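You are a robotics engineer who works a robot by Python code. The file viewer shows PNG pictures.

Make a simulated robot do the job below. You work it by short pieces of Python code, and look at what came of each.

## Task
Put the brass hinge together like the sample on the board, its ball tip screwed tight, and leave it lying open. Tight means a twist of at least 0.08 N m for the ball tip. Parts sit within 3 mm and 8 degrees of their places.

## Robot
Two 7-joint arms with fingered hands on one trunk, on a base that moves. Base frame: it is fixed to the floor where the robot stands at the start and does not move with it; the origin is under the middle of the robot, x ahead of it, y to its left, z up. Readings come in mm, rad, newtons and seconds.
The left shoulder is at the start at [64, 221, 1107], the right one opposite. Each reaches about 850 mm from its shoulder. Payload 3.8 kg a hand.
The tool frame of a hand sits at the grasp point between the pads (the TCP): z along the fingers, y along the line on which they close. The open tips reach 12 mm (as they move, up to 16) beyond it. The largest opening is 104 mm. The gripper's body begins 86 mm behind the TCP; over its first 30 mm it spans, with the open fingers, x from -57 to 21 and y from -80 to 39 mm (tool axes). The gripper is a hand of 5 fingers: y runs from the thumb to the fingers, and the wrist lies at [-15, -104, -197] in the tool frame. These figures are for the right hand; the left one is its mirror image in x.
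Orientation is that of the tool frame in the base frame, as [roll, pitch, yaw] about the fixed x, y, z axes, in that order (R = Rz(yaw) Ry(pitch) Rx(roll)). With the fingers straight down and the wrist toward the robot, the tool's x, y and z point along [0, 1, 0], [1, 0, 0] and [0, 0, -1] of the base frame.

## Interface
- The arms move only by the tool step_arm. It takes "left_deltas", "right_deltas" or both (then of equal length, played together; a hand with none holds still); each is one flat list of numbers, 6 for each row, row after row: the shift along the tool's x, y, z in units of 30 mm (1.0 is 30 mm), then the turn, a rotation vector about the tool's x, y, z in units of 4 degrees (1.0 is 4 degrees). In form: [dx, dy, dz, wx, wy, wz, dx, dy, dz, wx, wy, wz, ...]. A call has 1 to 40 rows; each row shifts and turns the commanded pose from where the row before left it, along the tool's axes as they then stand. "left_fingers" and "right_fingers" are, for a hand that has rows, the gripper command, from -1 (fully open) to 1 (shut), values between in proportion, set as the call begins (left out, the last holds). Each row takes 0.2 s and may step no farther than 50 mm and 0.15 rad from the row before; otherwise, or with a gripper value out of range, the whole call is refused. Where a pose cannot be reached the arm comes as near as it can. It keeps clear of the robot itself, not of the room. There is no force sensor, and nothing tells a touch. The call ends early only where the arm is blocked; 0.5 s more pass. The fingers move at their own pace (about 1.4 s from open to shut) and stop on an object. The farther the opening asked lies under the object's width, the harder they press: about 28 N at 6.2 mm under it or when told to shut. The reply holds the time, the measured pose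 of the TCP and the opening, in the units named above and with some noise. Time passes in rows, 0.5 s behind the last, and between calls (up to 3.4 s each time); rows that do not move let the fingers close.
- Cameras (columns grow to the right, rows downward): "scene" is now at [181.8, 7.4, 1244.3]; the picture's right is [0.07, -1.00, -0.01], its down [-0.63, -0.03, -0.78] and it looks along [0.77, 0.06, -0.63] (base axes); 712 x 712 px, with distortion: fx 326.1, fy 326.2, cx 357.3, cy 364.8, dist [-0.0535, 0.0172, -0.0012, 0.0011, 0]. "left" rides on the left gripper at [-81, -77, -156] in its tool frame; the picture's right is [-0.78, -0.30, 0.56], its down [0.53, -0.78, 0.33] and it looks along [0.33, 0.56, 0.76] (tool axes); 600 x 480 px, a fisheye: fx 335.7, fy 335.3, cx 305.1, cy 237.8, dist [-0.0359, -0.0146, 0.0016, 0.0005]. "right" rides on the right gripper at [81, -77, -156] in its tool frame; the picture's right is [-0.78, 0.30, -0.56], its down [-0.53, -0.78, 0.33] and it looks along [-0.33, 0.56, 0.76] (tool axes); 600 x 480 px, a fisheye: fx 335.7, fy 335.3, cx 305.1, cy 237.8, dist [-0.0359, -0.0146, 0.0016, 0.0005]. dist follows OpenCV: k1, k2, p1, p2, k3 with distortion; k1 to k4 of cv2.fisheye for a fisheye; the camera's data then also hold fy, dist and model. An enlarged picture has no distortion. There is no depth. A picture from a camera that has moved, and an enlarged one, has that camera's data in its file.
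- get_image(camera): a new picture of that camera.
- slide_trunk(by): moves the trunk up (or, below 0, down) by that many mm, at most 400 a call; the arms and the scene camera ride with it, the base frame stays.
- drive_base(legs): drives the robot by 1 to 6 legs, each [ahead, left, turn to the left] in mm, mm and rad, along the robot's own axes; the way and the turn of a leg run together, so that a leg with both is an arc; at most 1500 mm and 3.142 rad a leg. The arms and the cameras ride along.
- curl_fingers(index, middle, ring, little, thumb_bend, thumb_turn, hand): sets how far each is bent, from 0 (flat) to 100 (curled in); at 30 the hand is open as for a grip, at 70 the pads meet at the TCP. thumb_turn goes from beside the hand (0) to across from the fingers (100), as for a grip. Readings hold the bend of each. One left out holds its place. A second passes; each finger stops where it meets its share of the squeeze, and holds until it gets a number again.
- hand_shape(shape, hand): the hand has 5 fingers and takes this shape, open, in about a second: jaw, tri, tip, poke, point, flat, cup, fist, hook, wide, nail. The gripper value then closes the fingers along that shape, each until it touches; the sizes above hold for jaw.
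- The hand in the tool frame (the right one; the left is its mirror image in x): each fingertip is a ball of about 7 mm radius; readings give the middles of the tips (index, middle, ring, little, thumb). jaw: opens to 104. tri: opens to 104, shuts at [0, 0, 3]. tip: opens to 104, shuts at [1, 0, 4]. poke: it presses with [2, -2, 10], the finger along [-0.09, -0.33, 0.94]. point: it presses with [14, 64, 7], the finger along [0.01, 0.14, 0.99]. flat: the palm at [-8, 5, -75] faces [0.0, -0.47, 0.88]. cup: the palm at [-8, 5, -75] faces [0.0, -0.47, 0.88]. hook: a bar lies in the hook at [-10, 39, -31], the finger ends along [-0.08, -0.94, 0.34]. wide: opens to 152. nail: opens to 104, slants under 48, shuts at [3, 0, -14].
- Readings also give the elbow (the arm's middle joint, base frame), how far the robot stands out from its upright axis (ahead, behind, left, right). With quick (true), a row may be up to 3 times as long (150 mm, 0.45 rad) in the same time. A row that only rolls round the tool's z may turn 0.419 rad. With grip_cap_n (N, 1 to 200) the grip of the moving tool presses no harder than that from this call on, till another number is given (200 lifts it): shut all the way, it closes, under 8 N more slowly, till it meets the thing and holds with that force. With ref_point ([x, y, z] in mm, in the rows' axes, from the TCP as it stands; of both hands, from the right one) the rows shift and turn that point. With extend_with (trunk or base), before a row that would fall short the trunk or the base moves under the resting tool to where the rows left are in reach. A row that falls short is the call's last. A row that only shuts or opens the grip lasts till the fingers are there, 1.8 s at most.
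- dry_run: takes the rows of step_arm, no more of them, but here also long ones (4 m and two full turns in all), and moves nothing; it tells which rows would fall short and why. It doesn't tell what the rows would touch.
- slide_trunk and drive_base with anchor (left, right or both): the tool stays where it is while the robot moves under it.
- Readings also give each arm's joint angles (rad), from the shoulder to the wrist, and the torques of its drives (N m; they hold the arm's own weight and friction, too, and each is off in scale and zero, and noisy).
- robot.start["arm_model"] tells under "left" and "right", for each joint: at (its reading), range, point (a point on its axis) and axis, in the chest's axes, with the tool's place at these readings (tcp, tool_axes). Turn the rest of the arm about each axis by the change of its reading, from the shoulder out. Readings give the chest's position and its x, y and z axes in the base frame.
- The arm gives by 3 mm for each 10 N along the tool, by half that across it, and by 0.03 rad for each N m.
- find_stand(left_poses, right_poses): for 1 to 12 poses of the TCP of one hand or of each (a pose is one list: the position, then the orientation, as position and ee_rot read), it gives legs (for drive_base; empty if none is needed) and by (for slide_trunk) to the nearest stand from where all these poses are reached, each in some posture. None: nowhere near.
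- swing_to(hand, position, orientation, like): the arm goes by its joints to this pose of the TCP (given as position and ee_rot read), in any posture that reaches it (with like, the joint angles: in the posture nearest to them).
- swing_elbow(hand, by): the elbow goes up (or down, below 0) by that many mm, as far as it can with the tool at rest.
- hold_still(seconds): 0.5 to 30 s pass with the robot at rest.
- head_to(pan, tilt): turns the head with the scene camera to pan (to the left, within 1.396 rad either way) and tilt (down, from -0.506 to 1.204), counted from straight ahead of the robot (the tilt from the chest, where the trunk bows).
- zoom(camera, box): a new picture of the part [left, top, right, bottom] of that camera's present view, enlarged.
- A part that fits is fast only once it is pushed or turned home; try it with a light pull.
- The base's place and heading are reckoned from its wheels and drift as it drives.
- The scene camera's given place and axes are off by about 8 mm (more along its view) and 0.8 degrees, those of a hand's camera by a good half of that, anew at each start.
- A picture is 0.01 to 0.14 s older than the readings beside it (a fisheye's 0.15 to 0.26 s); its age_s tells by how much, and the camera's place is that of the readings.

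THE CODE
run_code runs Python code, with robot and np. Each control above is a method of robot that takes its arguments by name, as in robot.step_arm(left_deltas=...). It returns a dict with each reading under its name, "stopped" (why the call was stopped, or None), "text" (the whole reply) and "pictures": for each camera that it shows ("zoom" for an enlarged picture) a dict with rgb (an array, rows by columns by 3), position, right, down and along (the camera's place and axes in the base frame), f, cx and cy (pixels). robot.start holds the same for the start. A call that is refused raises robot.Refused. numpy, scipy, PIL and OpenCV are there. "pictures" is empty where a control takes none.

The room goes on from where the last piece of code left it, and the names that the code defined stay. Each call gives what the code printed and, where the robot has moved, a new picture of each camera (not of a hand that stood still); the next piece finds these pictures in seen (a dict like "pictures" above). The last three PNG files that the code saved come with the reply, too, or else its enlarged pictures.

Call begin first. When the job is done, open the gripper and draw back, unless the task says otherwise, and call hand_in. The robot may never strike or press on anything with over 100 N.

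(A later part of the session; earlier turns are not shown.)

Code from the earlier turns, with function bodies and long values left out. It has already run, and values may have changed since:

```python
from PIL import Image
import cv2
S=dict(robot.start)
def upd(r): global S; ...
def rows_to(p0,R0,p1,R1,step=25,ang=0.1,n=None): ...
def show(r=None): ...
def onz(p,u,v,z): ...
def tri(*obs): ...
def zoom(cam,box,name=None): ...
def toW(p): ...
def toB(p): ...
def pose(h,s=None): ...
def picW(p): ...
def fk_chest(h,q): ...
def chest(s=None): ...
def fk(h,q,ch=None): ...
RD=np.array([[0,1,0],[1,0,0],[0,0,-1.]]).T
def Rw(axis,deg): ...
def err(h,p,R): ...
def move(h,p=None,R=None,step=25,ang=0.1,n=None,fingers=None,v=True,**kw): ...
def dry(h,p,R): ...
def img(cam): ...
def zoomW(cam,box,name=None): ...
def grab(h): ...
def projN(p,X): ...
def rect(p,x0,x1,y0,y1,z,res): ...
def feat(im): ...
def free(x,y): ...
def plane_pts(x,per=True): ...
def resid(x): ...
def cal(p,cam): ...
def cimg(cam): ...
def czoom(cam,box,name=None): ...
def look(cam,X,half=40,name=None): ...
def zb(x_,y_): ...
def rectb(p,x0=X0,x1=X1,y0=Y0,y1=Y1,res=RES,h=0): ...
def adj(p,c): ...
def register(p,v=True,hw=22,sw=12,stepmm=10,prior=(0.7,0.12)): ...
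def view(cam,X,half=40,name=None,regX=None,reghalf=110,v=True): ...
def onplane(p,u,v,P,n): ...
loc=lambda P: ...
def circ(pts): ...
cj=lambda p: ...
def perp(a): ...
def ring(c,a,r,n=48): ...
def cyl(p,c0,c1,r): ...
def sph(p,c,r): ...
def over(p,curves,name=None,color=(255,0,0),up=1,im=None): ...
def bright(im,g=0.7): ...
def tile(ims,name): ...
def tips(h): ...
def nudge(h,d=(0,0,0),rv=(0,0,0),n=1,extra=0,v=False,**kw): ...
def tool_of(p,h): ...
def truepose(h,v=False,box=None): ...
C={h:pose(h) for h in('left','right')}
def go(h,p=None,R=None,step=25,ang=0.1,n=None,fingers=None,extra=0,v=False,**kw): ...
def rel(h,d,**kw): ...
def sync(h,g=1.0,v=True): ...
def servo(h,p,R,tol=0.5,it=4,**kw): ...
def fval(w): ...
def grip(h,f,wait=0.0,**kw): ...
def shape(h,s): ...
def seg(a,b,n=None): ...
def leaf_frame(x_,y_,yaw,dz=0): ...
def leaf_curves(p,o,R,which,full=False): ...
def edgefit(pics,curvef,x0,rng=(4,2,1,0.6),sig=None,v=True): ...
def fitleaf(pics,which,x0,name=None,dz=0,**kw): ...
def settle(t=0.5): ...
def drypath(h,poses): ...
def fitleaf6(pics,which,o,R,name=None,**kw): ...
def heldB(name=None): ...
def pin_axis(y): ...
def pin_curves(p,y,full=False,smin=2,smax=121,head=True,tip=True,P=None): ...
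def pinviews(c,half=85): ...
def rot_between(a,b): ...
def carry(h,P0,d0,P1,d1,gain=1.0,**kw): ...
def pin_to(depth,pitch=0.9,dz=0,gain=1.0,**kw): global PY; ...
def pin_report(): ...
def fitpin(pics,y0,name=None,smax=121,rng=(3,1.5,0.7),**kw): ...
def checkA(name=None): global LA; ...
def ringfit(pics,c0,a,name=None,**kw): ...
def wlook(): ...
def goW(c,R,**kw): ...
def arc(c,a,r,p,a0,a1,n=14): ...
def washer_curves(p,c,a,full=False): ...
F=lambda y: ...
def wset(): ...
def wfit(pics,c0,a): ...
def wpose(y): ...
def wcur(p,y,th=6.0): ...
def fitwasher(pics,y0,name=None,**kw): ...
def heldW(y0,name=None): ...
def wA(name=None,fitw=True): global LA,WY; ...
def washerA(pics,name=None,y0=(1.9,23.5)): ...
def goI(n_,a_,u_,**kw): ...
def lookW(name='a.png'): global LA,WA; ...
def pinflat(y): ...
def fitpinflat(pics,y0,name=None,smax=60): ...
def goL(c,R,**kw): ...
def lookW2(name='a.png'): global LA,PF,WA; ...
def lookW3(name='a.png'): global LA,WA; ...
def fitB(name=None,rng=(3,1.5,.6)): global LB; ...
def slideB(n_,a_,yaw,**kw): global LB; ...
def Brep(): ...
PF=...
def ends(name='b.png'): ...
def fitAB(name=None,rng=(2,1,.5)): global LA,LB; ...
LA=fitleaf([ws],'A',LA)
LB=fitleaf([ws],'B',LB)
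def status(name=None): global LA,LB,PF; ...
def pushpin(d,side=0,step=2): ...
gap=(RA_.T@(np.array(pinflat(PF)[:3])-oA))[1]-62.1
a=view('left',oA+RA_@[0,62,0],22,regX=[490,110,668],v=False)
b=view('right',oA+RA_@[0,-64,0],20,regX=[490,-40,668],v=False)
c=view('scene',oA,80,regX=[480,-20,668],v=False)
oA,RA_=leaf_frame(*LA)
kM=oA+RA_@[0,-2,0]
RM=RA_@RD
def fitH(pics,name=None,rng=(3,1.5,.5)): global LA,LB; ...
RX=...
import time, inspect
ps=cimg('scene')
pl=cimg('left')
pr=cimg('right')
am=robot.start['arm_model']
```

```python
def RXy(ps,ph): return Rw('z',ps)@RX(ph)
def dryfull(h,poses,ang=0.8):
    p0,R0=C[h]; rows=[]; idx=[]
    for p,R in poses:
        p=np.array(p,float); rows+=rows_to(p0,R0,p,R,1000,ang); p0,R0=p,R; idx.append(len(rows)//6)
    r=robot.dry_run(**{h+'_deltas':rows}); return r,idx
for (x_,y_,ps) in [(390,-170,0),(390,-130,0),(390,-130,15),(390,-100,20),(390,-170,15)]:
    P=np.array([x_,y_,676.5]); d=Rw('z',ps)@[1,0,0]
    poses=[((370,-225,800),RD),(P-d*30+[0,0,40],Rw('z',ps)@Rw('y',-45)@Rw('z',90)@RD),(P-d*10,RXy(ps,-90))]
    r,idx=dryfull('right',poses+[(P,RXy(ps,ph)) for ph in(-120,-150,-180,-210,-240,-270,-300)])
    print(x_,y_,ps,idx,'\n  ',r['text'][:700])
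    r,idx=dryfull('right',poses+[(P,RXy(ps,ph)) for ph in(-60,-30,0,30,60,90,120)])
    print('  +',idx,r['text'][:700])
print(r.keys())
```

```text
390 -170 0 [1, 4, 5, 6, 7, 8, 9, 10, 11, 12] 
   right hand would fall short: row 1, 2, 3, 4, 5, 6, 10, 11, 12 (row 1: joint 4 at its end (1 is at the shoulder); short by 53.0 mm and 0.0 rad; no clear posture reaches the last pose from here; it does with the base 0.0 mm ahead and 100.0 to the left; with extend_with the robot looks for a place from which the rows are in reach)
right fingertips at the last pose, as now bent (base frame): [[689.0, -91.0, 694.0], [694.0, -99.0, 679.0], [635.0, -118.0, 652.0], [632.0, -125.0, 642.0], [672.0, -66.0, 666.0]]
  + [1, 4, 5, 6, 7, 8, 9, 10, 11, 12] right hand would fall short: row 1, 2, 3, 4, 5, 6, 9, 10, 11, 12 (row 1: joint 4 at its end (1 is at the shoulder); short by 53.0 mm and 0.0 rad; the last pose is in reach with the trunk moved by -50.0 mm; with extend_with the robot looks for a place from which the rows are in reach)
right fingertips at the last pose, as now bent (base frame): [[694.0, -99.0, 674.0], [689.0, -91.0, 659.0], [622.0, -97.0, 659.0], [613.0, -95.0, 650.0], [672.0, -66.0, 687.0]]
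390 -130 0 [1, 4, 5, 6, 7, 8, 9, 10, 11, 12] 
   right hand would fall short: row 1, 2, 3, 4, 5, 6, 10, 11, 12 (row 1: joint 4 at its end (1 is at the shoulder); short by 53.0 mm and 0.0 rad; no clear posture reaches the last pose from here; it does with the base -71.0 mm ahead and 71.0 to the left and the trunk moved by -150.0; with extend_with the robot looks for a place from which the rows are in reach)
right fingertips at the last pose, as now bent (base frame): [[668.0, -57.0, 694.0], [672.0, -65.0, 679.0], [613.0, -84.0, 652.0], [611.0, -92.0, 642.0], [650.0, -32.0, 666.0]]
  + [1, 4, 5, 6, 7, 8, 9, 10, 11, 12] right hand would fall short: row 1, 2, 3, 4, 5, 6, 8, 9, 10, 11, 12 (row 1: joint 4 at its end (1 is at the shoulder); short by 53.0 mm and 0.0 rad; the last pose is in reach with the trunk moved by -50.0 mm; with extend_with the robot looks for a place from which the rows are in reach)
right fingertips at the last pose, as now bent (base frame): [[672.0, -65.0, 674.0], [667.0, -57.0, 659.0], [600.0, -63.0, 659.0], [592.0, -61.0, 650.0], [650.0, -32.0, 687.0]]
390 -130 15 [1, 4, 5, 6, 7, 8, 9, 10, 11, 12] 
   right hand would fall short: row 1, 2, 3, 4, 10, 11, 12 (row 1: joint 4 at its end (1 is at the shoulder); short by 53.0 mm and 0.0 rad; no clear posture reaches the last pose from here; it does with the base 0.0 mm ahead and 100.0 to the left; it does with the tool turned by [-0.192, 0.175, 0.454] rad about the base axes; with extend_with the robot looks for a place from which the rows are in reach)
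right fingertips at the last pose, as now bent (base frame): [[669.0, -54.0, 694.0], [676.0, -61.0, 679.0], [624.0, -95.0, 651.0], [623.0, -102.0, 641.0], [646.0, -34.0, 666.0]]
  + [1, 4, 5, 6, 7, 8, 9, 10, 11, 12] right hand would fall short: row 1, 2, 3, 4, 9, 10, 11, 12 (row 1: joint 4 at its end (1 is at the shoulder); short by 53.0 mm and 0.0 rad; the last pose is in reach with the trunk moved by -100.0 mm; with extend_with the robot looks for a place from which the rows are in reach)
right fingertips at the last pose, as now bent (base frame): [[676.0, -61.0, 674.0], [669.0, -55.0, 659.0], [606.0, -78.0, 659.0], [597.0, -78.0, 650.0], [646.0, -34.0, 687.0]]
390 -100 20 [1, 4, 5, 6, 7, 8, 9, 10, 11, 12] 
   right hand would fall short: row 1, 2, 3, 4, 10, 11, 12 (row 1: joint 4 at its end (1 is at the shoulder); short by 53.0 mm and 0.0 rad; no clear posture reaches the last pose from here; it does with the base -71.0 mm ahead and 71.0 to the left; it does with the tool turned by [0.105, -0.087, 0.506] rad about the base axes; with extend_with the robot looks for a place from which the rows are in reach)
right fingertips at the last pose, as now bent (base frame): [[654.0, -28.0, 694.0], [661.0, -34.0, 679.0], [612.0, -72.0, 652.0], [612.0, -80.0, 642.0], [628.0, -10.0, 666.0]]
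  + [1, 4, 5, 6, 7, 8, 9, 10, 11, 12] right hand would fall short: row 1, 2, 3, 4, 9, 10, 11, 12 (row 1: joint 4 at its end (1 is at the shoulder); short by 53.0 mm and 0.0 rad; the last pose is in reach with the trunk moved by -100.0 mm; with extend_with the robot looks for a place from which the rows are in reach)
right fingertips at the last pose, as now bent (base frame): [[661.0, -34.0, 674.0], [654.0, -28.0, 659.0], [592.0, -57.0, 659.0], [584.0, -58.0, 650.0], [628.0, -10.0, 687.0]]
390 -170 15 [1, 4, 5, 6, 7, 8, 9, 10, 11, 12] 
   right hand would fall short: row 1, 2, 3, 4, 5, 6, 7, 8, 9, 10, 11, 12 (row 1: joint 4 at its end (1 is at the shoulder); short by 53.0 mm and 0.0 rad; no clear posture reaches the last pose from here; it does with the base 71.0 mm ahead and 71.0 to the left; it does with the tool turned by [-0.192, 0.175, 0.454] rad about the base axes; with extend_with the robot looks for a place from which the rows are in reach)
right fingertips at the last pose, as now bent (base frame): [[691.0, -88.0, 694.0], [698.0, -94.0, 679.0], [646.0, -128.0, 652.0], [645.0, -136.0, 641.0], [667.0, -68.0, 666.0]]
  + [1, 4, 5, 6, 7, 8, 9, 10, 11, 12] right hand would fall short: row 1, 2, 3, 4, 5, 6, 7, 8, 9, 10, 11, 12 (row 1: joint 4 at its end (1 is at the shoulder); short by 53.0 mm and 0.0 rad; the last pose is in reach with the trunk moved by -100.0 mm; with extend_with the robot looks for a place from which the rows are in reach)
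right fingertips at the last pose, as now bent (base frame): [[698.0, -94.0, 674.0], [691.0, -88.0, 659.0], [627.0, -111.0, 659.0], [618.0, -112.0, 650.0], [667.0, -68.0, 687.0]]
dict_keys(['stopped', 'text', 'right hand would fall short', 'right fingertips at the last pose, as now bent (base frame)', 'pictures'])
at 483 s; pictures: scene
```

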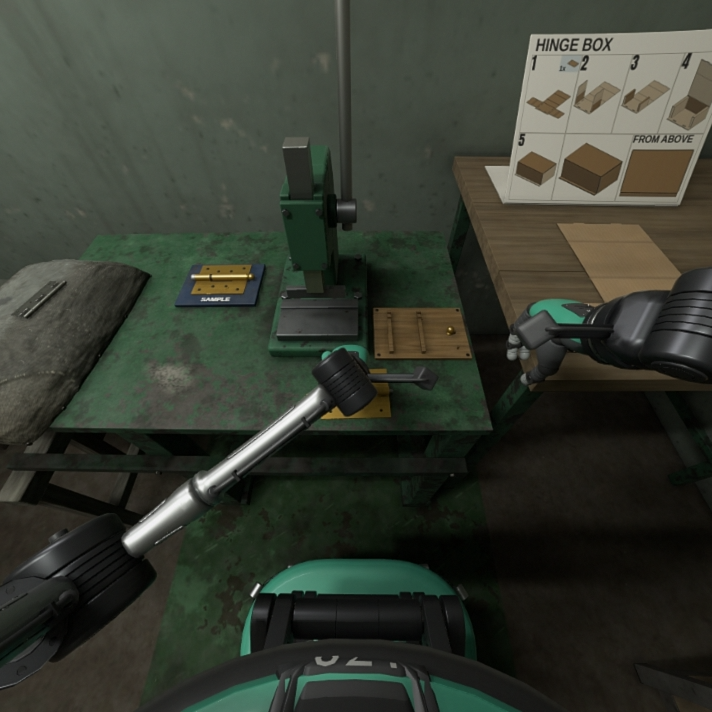

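```python
import re
def shortrows(r):
    t=r['text'].split('\n')[0]
    m=re.search(r'fall short: row ([\d, ]+)\(',t)
    return ([int(x) for x in m.group(1).replace(' ','').split(',') if x] if m else []),t
def sweep(x_,y_,ps,z_=676.5,ph0=-120,v=False):
    P=np.array([x_,y_,z_]); d=Rw('z',ps)@[1,0,0]
    lead=[((500,-250,740),RD),((500,-250,700),Rw('z',30)@Rw('y',-45)@Rw('z',90)@RD),((480,-230,680),RXy(20,-90)),((480,-230,680),RXy(20,ph0)),(P,RXy(ps,ph0))]
    out=[]
    for sg in(-1,1):
        phs=[ph0+sg*20*i for i in range(1,13)]
        r,idx=dryfull('right',lead+[(P,RXy(ps,ph)) for ph in phs]); sr,t=shortrows(r)
        ok=[i not in sr for i in idx]
        if v: print(t[:300])
        if not all(ok[:5]): out.append('lead%s'%[i for i in range(5) if not ok[i]]+t[t.find('('):][:70]); break
        last=ph0
        for ph,o in zip(phs,ok[5:]):
            if not o: break
            last=ph
        out.append((last,t[t.find('(')+7:][:34] if sr else ''))
    return out
t0=time.time()
for x_ in(390,440,490):
  for y_,ps in[(-130,0),(-200,0),(-270,0),(-50,20),(-130,20),(-200,20),(-50,35),(-130,35)]:
    print(x_,y_,ps,sweep(x_,y_,ps))
print(time.time()-t0)
```

```text
390 -130 0 [(-120, ' joint 3, 7 at its end (1 is at th'), (-40, ": the arm would meet the robot's b")]
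390 -200 0 [(-120, ' joint 7 at its end (1 is at the s'), (0, ": the arm would meet the robot's b")]
390 -270 0 [(-120, ' joint 7 at its end (1 is at the s'), (60, ": the arm would meet the robot's b")]
390 -50 20 [(-200, ": the arm would meet the robot's b"), (0, ": the arm would meet the robot's b")]
390 -130 20 [(-220, ": the arm would meet the robot's b"), (20, ": the arm would meet the robot's b")]
390 -200 20 [(-220, ": the arm would meet the robot's b"), (40, ": the arm would meet the robot's b")]
390 -50 35 [(-220, ": the arm would meet the robot's b"), (20, ": the arm would meet the robot's b")]
390 -130 35 [(-220, ": the arm would meet the robot's b"), (40, ": the arm would meet the robot's b")]
440 -130 0 [(-120, ' joint 3, 7 at its end (1 is at th'), (120, '')]
440 -200 0 [(-120, ' joint 7 at its end (1 is at the s'), (120, '')]
440 -270 0 [(-120, ' joint 7 at its end (1 is at the s'), (120, '')]
440 -50 20 [(-220, ": the arm would meet the robot's b"), (40, ": the arm would meet the robot's b")]
440 -130 20 [(-240, ": the arm would meet the robot's b"), (120, '')]
440 -200 20 [(-360, ''), (120, '')]
440 -50 35 [(-340, ': joint 5, 7 at its end (1 is at t'), (120, '')]
440 -130 35 [(-360, ''), (120, '')]
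490 -130 0 [(-120, ' joint 3, 7 at its end (1 is at th'), (120, '')]
490 -200 0 [(-120, ' joint 7 at its end (1 is at the s'), (120, '')]
490 -270 0 [(-140, ': joint 7 at its end (1 is at the '), (120, '')]
490 -50 20 [(-300, ": the arm would meet the robot's b"), (120, '')]
490 -130 20 [(-340, ': joint 5, 7 at its end (1 is at t'), (120, '')]
490 -200 20 [(-360, ''), (120, '')]
490 -50 35 [(-360, ''), (120, '')]
490 -130 35 [(-360, ''), (120, '')]
34.10544753074646
at 483 s; pictures: scene
```

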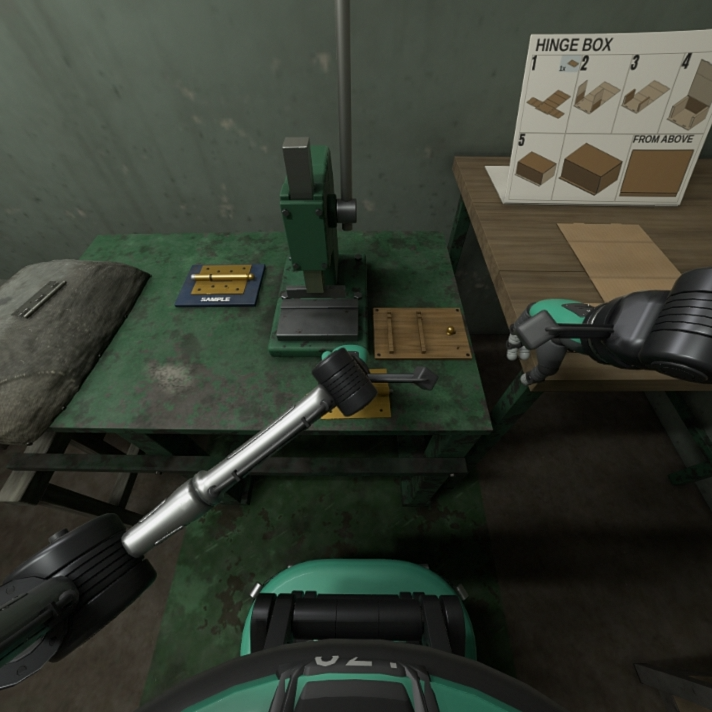

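```python
print(tips('right'))
pv=view('left',[482,0,672],90); fitH([pv],'a.png')
RM=Rw('z',1.7)@RD
print(drypath('left',[((466,-20,684.6),Rw('z',-10)@RD),((460,-60,684.6),Rw('z',-40)@RD),((452,-99,684.6),Rw('z',-70)@RD)]))
go('left',C['left'][0]+[0,0,-0.3])
grip('left',1,wait=0.5,grip_cap_n=12)
go('left',(468,-12,684.5),Rw('z',-3)@RD,step=4,ang=0.03); settle()
LA0=LA.copy();LB0=LB.copy()
LA=np.array([468.2,-10,-3.]);LB=np.array([468.3,-10,178.])
pv=view('left',[468,-12,672],90); fitH([pv],'b.png'); print(LA,LB,tool_of(pv,'left')[0],S['left_width'])
```

```text
[[  8.6  21.2   3.5]
 [ -8.5  19.8   3.9]
 [-25.1  -7.4 -55.3]
 [-36.   -7.8 -62. ]
 [ -0.7 -21.4   2.8]]
reg left 113 shift [0.4  1.59] c [-2.25  0.16 -1.52 -0.11 -0.03 -0.05] res 0.061
B left end n 0.02 clear 1.02 | right end n 0.78 clear -0.11 | yaw 0.93 A [482.57   6.09   1.78]
every row is in reach
left width 10.2 [66.0, 67.0, 100.0, 100.0, 66.0, 100.0] [[-9.7, 12.3, 3.8], [7.3, 10.3, 4.2], [0.4, -12.8, 2.8]]
reg left 125 shift [1.91 0.15] c [-1.64 -1.11 -1.74  0.01 -0.05 -0.07] res 0.065
B left end n -0.25 clear 1.51 | right end n -0.27 clear -0.61 | yaw -0.02 A [470.39  -7.34  -1.48]
[470.392  -7.338  -1.484] [470.117  -7.989 178.499] [469.496 -10.575 684.911] 10.3
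at 488 s; pictures: scene, left, a.png, b.png
```

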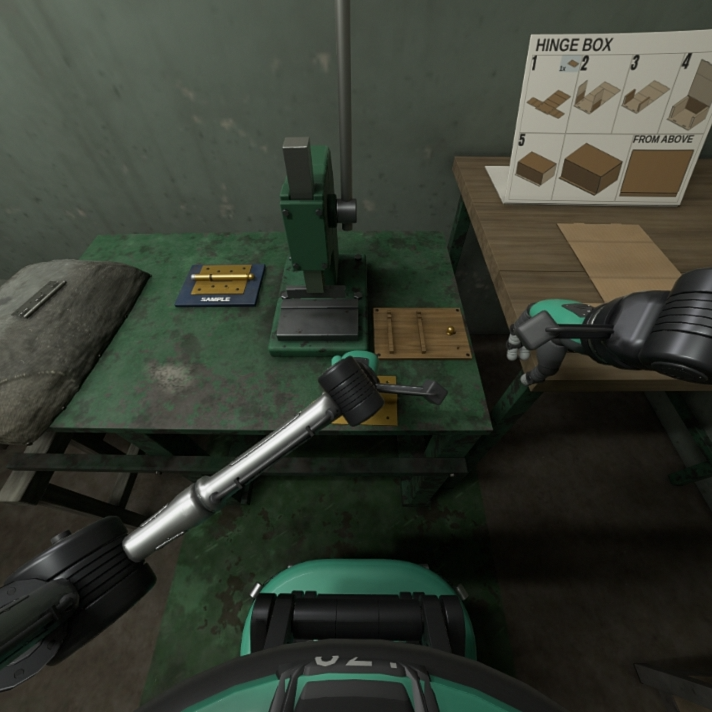

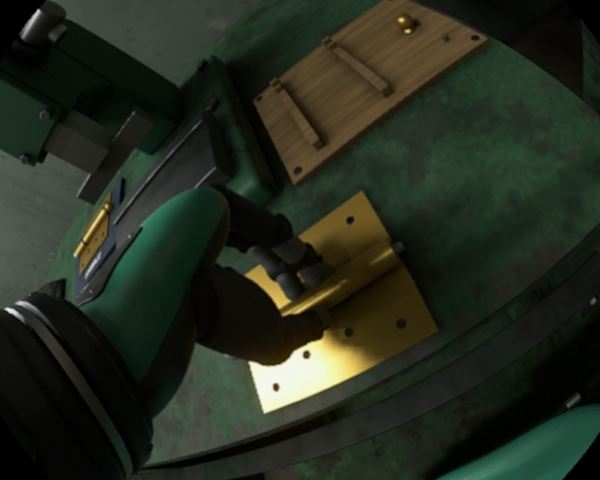

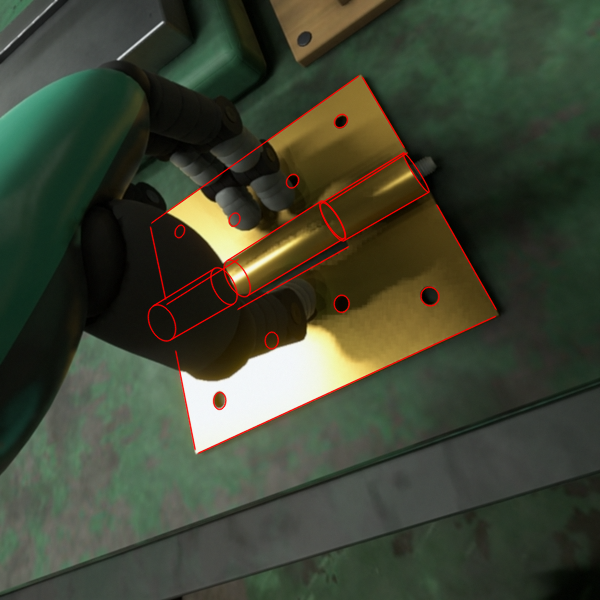

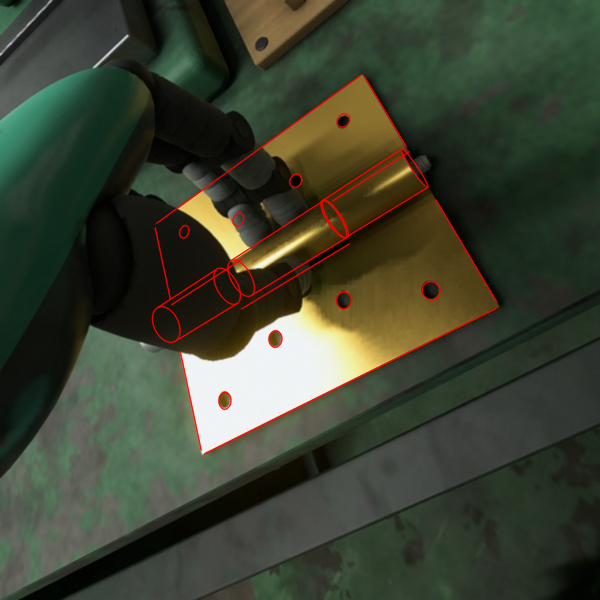

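```python
def hframe():
    o,R=leaf_frame(*LA); return o,R[:,1],R   # centre, direction thread->head
def threadview(cam='left',name=None,half=14,c=None):
    o,d,R=hframe(); E=o-62.1*d
    p=look(cam,E-3*d,half)
    if c is not None: p=adj(p,c)
    cs=cyl(p,E+10*d,E,8)+[ring(E-k*d,d,2.95) for k in(3,6.8)]
    im=over(p,cs,im=bright(p['rgb']))
    if name: tile([bright(p['rgb']),im],name)
    return p
threadview('left','a.png',c=pv['c'])
def dragto(c,yaw,z=None,step=4,ang=0.035,name='b.png'):
    global LA,LB,pv
    p0,R0=C['left']; y0=np.degrees(np.arctan2(R0[1,1],R0[0,1]))
    go('left',(c[0],c[1],z or p0[2]),Rw('z',yaw)@RD,step=step,ang=ang); settle()
    Q=Rw('z',yaw-y0)[:2,:2]
    for L in(LA,LB):
        L[:2]=np.array(c[:2])+Q@(L[:2]-p0[:2]); L[2]+=yaw-y0
    pv=view('left',[c[0],c[1],672],90); fitH([pv],name,rng=(5,3,1.5,.5)); print(np.round(tool_of(pv,'left')[0],1),S['left_width'])
dragto((467,-12),-30,z=685.5)
threadview('left','c.png',c=pv['c'])
```

```text
reg left 196 shift [1.94 2.67] c [-1.88  0.24 -1.23  0.06 -0.02 -0.01] res 0.068
B left end n 1.15 clear 3.52 | right end n 3.25 clear -2.58 | yaw 2.57 A [473.01  -6.18 -27.17]
[467.  -12.3 685.7] 9.8
at 492 s; pictures: scene, left, a.png, b.png, c.png
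```

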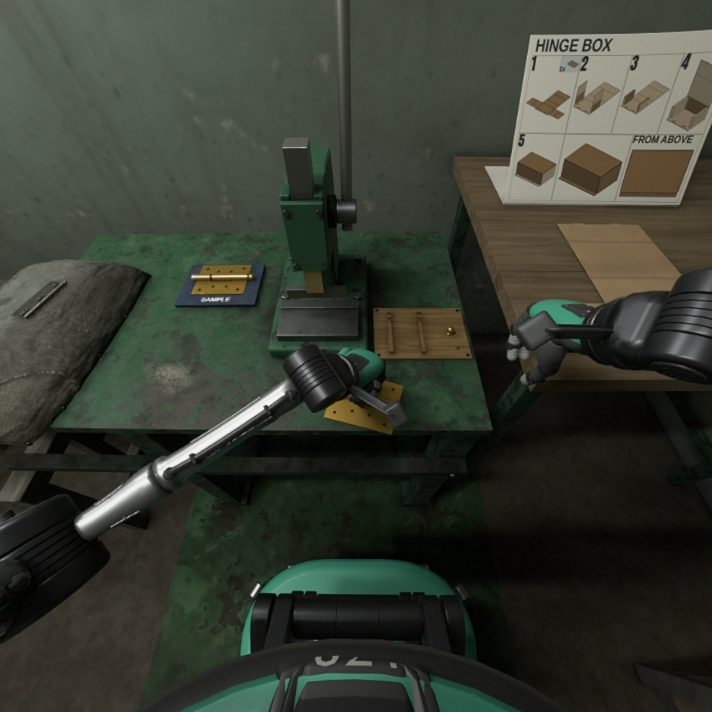

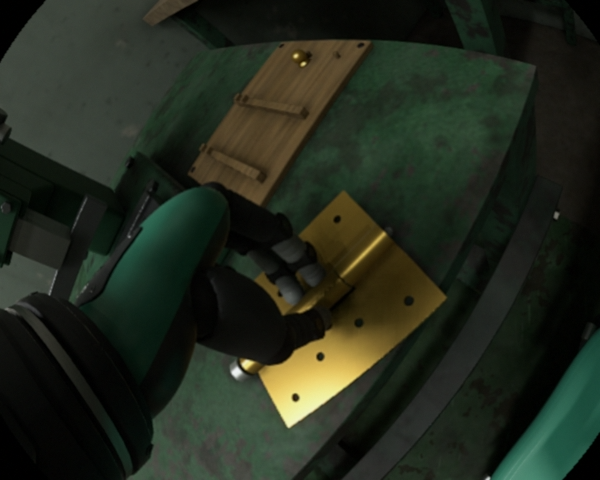

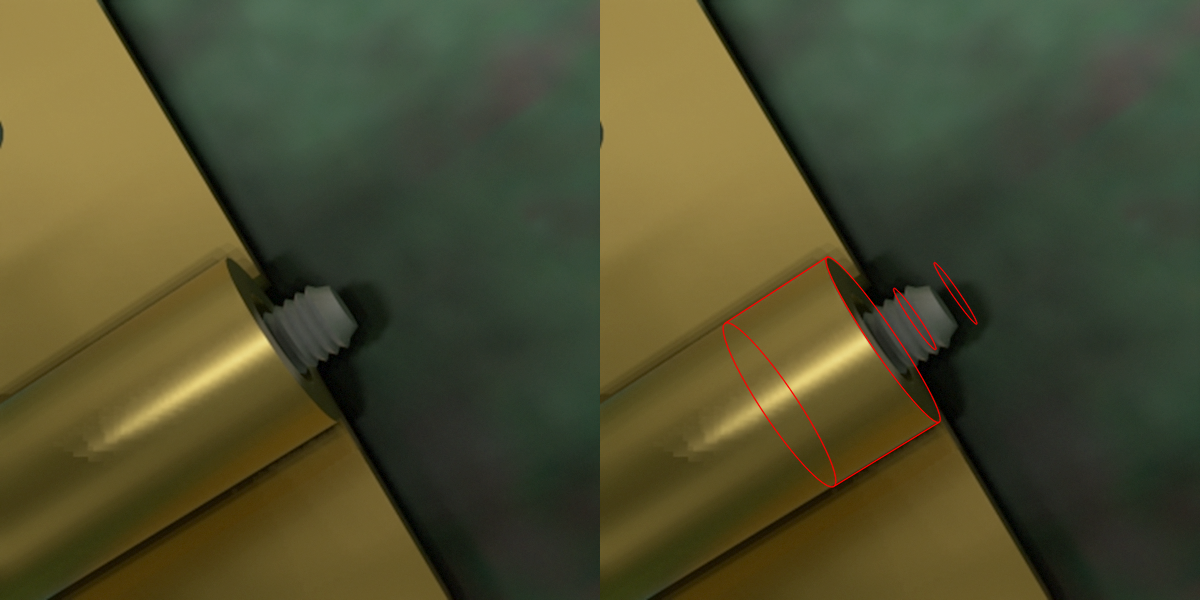

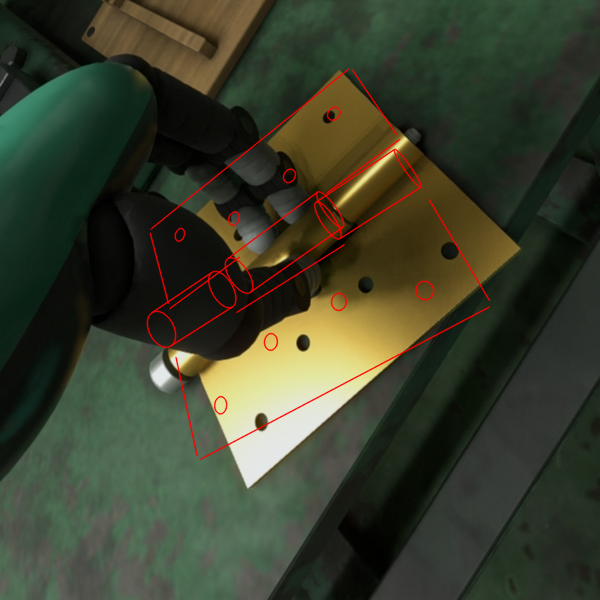

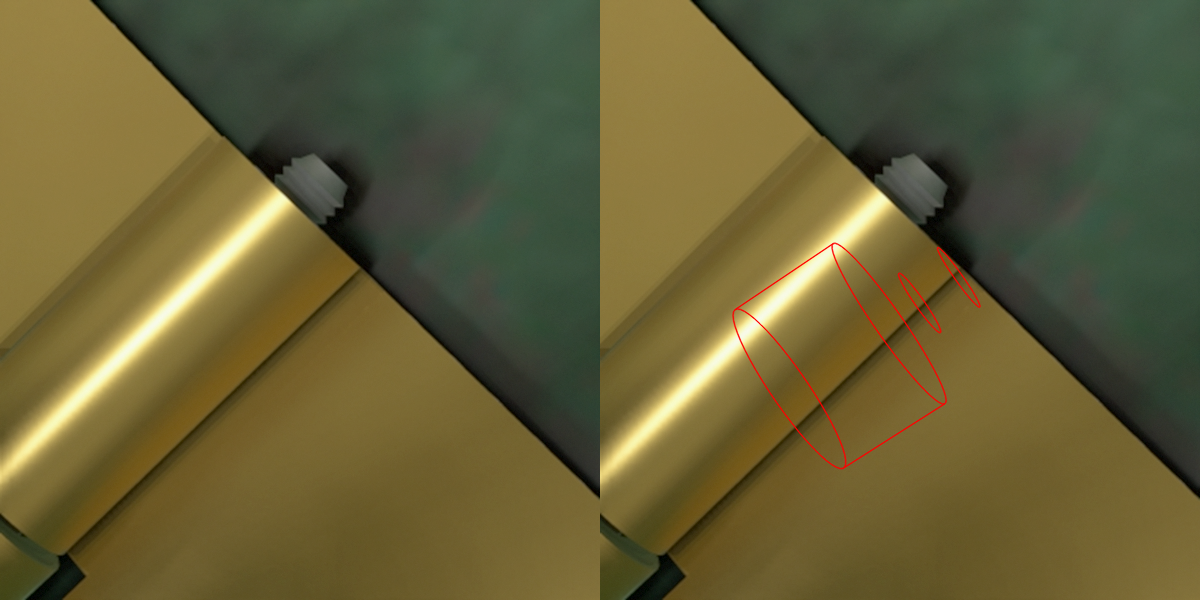

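```python
def hcurves(p,y,full=False):
    return leaf_curves(p,*leaf_frame(*y),'A',full)+leaf_curves(p,*leaf_frame(y[0],y[1],y[2]+180),'B',full)
def findH(p,y0,rxy=8,ryaw=20):
    g=cv2.GaussianBlur(np.sqrt(p['rgb'].astype(np.float32)),(0,0),1.5)
    m=np.sqrt((cv2.Sobel(g,cv2.CV_32F,1,0)**2+cv2.Sobel(g,cv2.CV_32F,0,1)**2).sum(2)); e=(m>2.0).astype(np.uint8)
    D=np.minimum(cv2.distanceTransform(1-e,cv2.DIST_L2,3),6); H,Wd=D.shape; best=(1e9,None)
    for a in np.arange(-ryaw,ryaw+.1,1.0):
        X=np.concatenate(hcurves(p,[y0[0],y0[1],y0[2]+a]))[::2]
        dd=np.array([[i,j,0] for i in np.arange(-rxy,rxy+.1,1.) for j in np.arange(-rxy,rxy+.1,1.)])
        uv=projN(p,X[None]+dd[:,None]); u=np.round(uv[...,0]).astype(int); v=np.round(uv[...,1]).astype(int)
        ok=(u>=0)&(u<Wd)&(v>=0)&(v<H); s=np.where(ok,D[v.clip(0,H-1),u.clip(0,Wd-1)],4).mean(1); k=s.argmin()
        if s[k]<best[0]: best=(s[k],np.array([y0[0]+dd[k,0],y0[1]+dd[k,1],y0[2]+a]))
    return best
def refit(p,y0,name=None,**kw):
    global LA,LB
    s,y=findH(p,y0,**kw); LA=y.copy(); LB=y+[0,0,180]; print('coarse',round(float(s),2),y); fitH([p],name,rng=(2,1,.5))
refit(pv,[469,-9,-20],'a.png'); print(tips('left'),S['left_bend'])
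o,d,R=hframe(); p=adj(look('left',o+66*d,20),pv['c']); over(p,cyl(p,o+50*d,o+62.1*d,8)+cyl(p,o+62.1*d,o+72*d,7.8),'b.png')
```

```text
coarse 0.97 [467. -11. -16.]
B left end n 1.12 clear 0.48 | right end n -0.04 clear 0.44 | yaw -1.42 A [466.62 -10.59 -15.08]
[[ -9.5  13.3   3.7]
 [  8.5   9.1   3.3]
 [ 24.9  -3.3 -64.8]
 [ 37.   -5.6 -70.5]
 [ -1.5 -13.1   3. ]] [65.0, 69.0, 100.0, 100.0, 66.0, 100.0]
at 492 s; pictures: a.png, b.png
```

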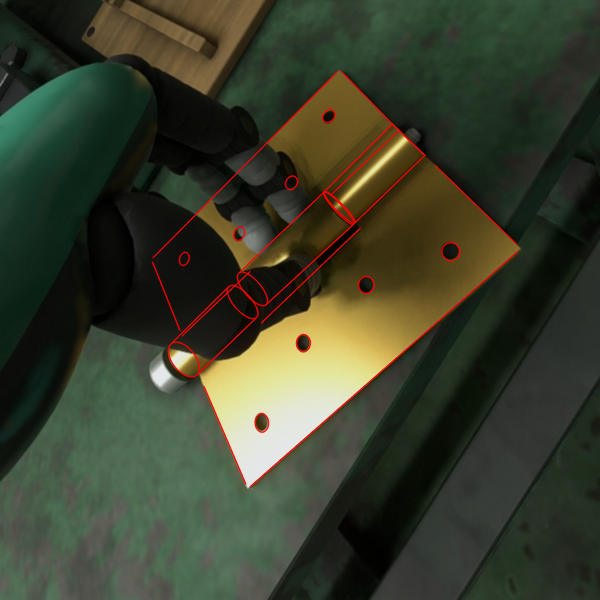

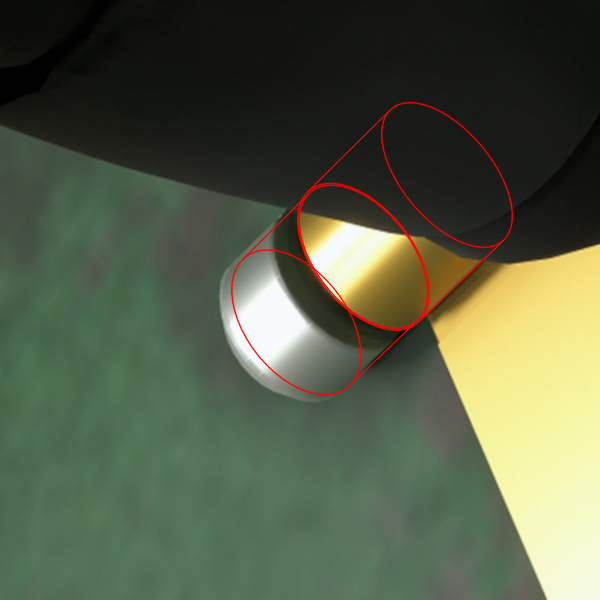

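```python
grip('left',fval(26),wait=0.5)
go('left',(466.8,-10.6,684.5),Rw('z',-16)@RD,step=4,ang=0.05); settle()
pv=view('left',[467,-11,672],90); refit(pv,LA,None,rxy=4,ryaw=6); t=tool_of(pv,'left'); print(t[0])
sync('left'); o,d,R=hframe()
go('left',(o[0],o[1],684.3),Rw('z',LA[2])@RD); settle()
grip('left',1,wait=0.5,grip_cap_n=22)
def dragto(c,yaw,z=None,step=4,ang=0.035,name='b.png'):
    global pv
    p0,R0=C['left']; y0=np.degrees(np.arctan2(R0[1,1],R0[0,1]))
    go('left',(c[0],c[1],z or p0[2]),Rw('z',yaw)@RD,step=step,ang=ang); settle()
    Q=Rw('z',yaw-y0)[:2,:2]; g=np.r_[np.array(c[:2])+Q@(LA[:2]-p0[:2]),LA[2]+yaw-y0]
    pv=view('left',[c[0],c[1],672],90); refit(pv,g,name); print(np.round(tool_of(pv,'left')[0],1),S['left_width'],tips('left')[[0,1,4]].tolist())
dragto((465,-12),-42,z=685.3)
threadview('left','c.png',c=pv['c'])
```

```text
left width 25.3 [60.0, 60.0, 95.0, 96.0, 60.0, 100.0] [[-8.8, 19.9, 3.8], [9.1, 19.5, 3.9], [0.7, -23.1, 3.5]]
reg left 174 shift [0.66 2.2 ] c [-1.59  0.61 -1.    0.06 -0.06 -0.16] res 0.062
coarse 0.72 [466.616 -11.587 -16.076]
B left end n 0.96 clear 0.25 | right end n -0.04 clear 0.66 | yaw -1.22 A [466.54 -10.69 -15.21]
[465.879  -9.667 685.125]
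left true [465.75  -9.73 685.14] off [-1.05  0.87  0.64] [-0.07 -0.3  -0.07]
left width 7.0 [67.0, 68.0, 100.0, 100.0, 67.0, 100.0] [[-10.0, 9.8, 2.9], [9.7, 10.6, 2.5], [1.4, -12.9, 2.7]]
reg left 202 shift [1.53 3.08] c [-1.24  0.79 -2.44 -0.02 -0.1   0.01] res 0.072
coarse 0.88 [466. -13. -36.]
B left end n 0.99 clear 0.22 | right end n -0.16 clear 0.69 | yaw -1.40 A [466.19 -12.69 -35.66]
[466.9 -13.  686.3] 6.9 [[-9.6, 11.4, 3.5], [7.7, 9.3, 2.7], [-0.9, -11.4, 3.2]]
at 503 s; pictures: scene, left, b.png, c.png
```

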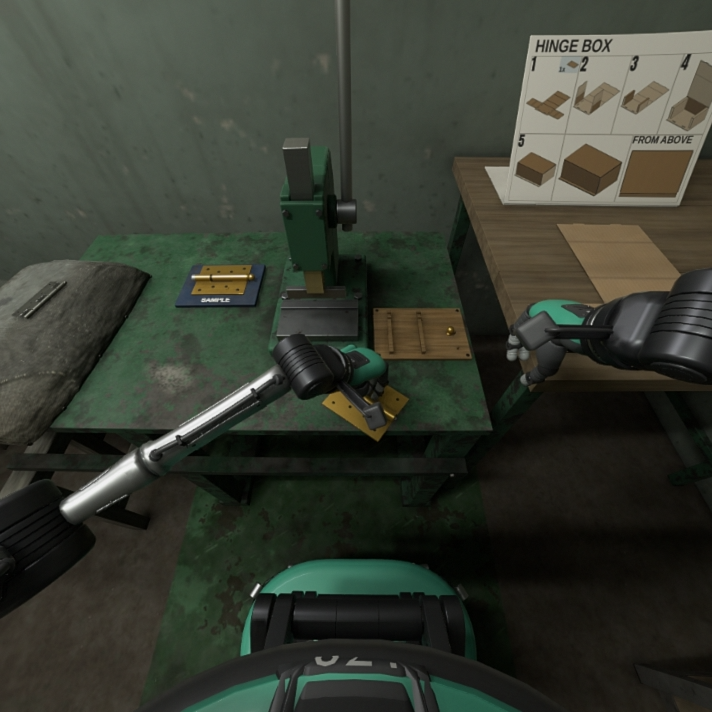

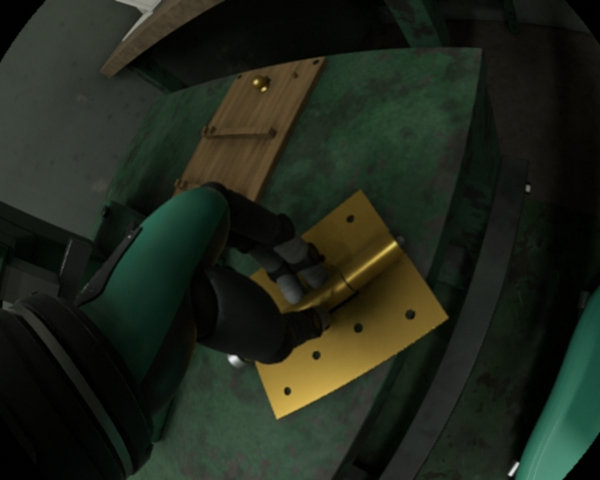

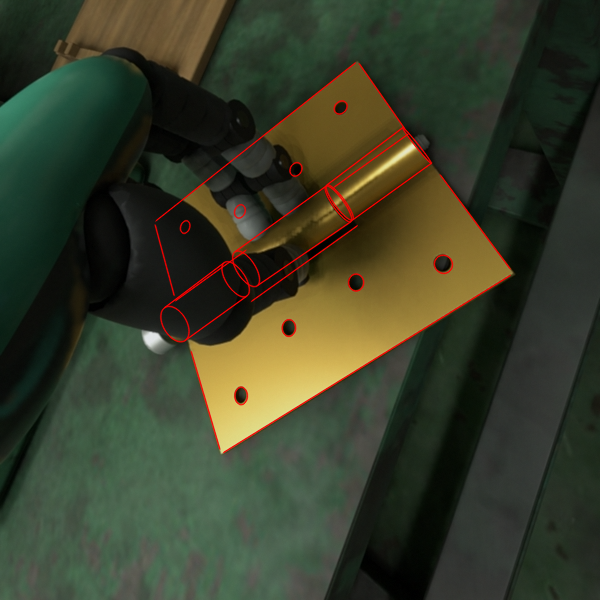

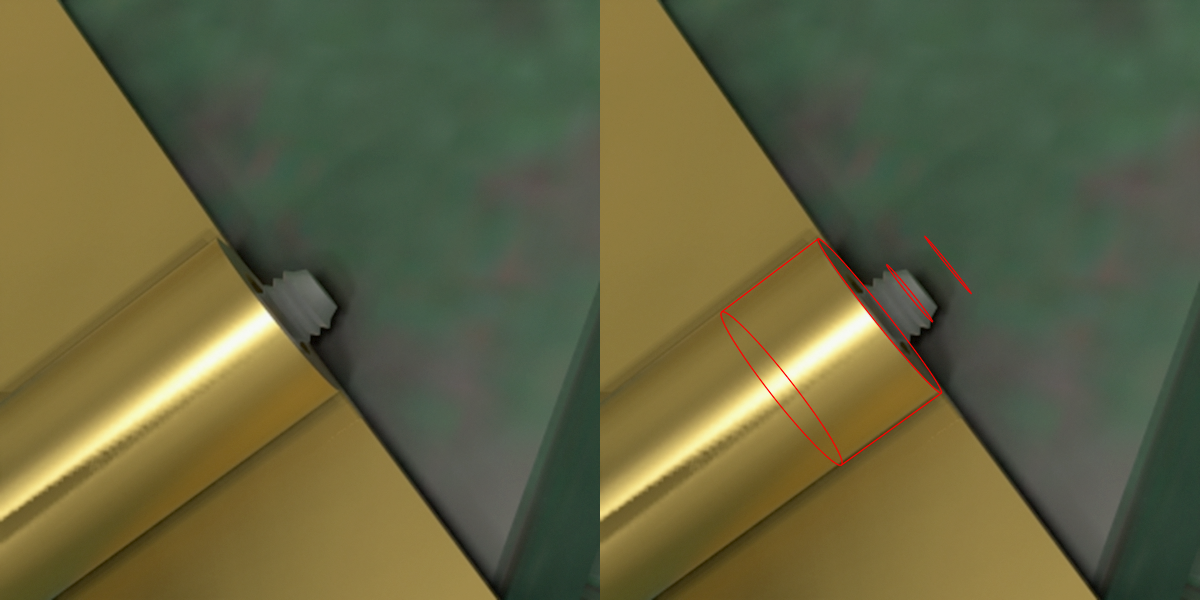

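```python
def regripM(cap=22):
    grip('left',fval(26),wait=0.5); o,d,R=hframe()
    go('left',(o[0],o[1],684.8),Rw('z',LA[2])@RD,step=4,ang=0.05); settle(); sync('left')
    go('left',(o[0],o[1],684.3),Rw('z',LA[2])@RD); settle()
    grip('left',1,wait=0.5,grip_cap_n=cap)
regripM()
dragto((463,-15),-62,z=685.2,name='a.png')
dragto((457,-19),-76,z=685.2)
threadview('left','c.png',c=pv['c'])
```

```text
left width 26.5 [60.0, 60.0, 95.0, 97.0, 59.0, 100.0] [[-8.6, 20.4, 4.4], [9.6, 20.2, 3.8], [0.0, -23.0, 3.2]]
left true [467.67 -13.21 684.83] off [ 1.48 -0.51  0.03] [-0.08  0.43 -0.18]
left width 6.1 [67.0, 68.0, 100.0, 100.0, 68.0, 100.0] [[-7.4, 10.0, 4.2], [7.9, 10.8, 2.8], [-0.2, -13.1, 2.3]]
reg left 162 shift [2.17 0.21] c [-1.36  0.41 -1.76 -0.07 -0.08  0.04] res 0.074
coarse 0.87 [464. -15. -53.]
B left end n 1.07 clear 0.30 | right end n 0.01 clear 0.61 | yaw -1.30 A [464.26 -14.42 -52.34]
[464.3 -15.6 690.6] 7.1 [[-9.6, 8.8, 4.2], [9.1, 9.2, 3.2], [0.1, -9.1, 2.2]]
reg left 156 shift [ 2.9  -3.03] c [-1.48 -1.04 -2.52 -0.04 -0.14  0.04] res 0.073
coarse 0.95 [461.36  -14.744 -57.337]
B left end n 1.18 clear 1.10 | right end n 0.14 clear -0.19 | yaw -1.28 A [462.08 -14.65 -56.53]
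[459.4 -19.3 690.8] 6.5 [[-9.6, 8.8, 4.2], [9.1, 9.2, 3.2], [1.2, -11.7, 3.0]]
at 516 s; pictures: scene, left, a.png, b.png, c.png
```

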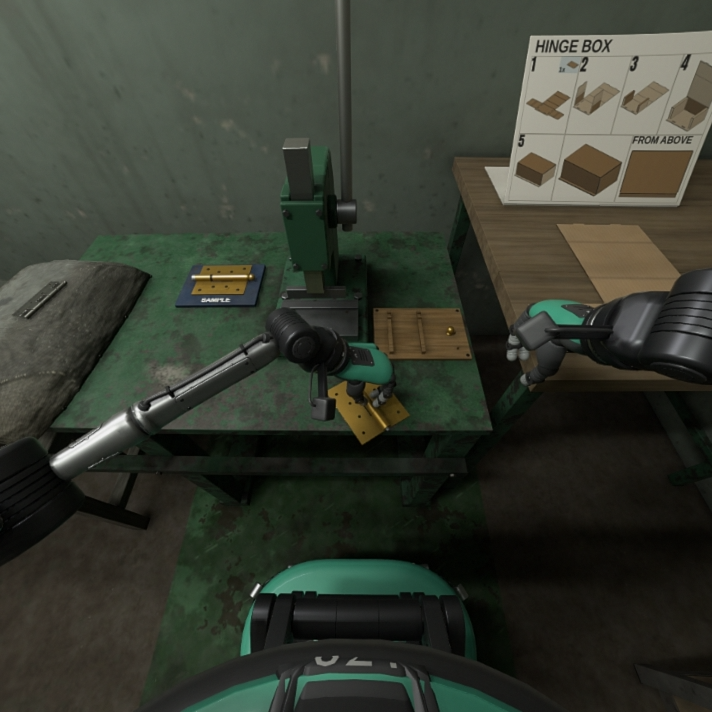

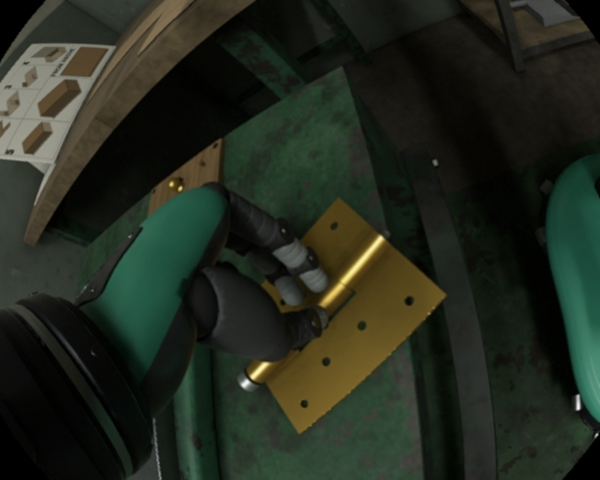

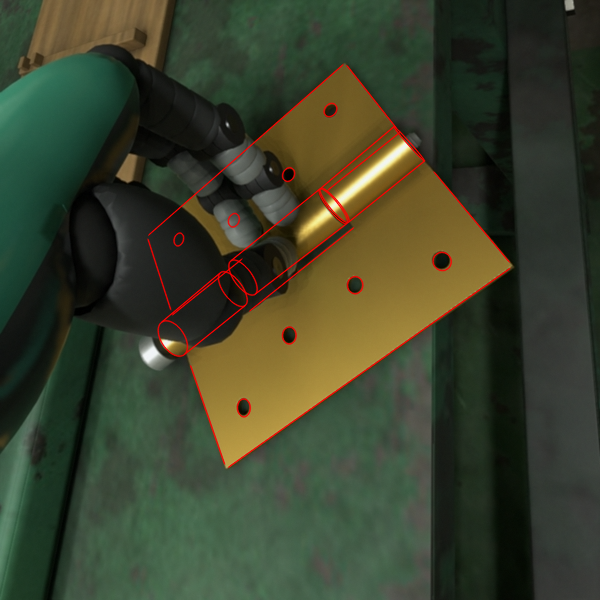

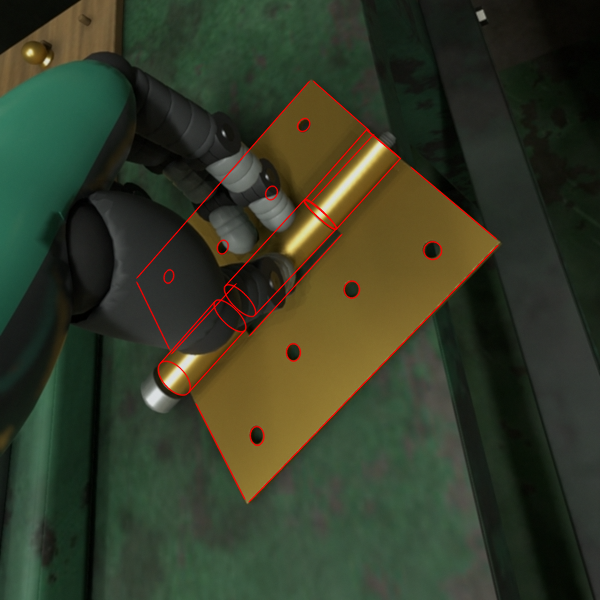

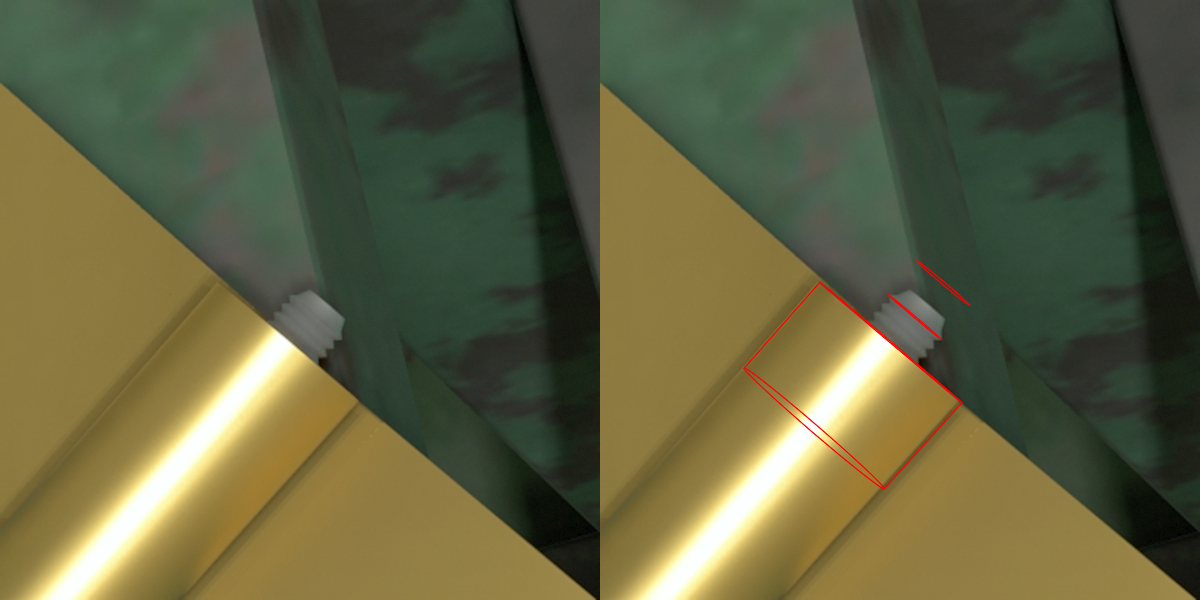

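```python
go('left',C['left'][0]+[0,0,5],fingers=fval(30),n=2); settle()
go('left',C['left'][0]+[0,0,60],step=15)
pv=view('left',[462,-15,672],100); refit(pv,LA,'a.png',rxy=4,ryaw=5)
print(S['robot x, y, heading'])
r=upd(robot.drive_base(legs=[[-50,85,0]])); settle(1)
print(S['robot x, y, heading'],toW(list(S['robot x, y, heading'][:2])+[0]))
for h in('left','right'): C[h]=pose(h); print(h,np.round(C[h][0],1))
for h in('left','right'): sync(h)
pv=view('left',[462,-15,672],100); refit(pv,LA,'b.png',rxy=4,ryaw=5)
```

```text
reg left 93 shift [-1.09  1.53] c [ 1.9   1.45 -0.26 -0.02 -0.15  0.04] res 0.076
coarse 0.3 [462.078 -15.649 -56.534]
B left end n 0.98 clear 1.05 | right end n -0.02 clear -0.14 | yaw -1.23 A [462.14 -14.73 -56.53]
[258.9, -148.8, 0.568]
[173.4, -106.4, 0.57] [-49.242  81.959   0.   ]
left [406.3  64.1 746.7]
right [ 380.  -143.4  840.1]
left true [408.21  64.5  747.26] off [1.93 0.39 0.56] [-0.19 -0.14 -0.01]
right true [ 380.32 -141.63  840.39] off [0.32 1.81 0.29] [-0.08  0.02 -0.09]
reg left 87 shift [ 4.19 -2.88] c [-1.68  0.03 -1.94 -0.   -0.19 -0.06] res 0.046
coarse 0.55 [461.144 -14.725 -57.528]
B left end n 1.04 clear 0.89 | right end n 0.02 clear 0.02 | yaw -1.25 A [461.86 -14.65 -56.46]
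at 522 s; pictures: scene, right, left, a.png, b.png
```

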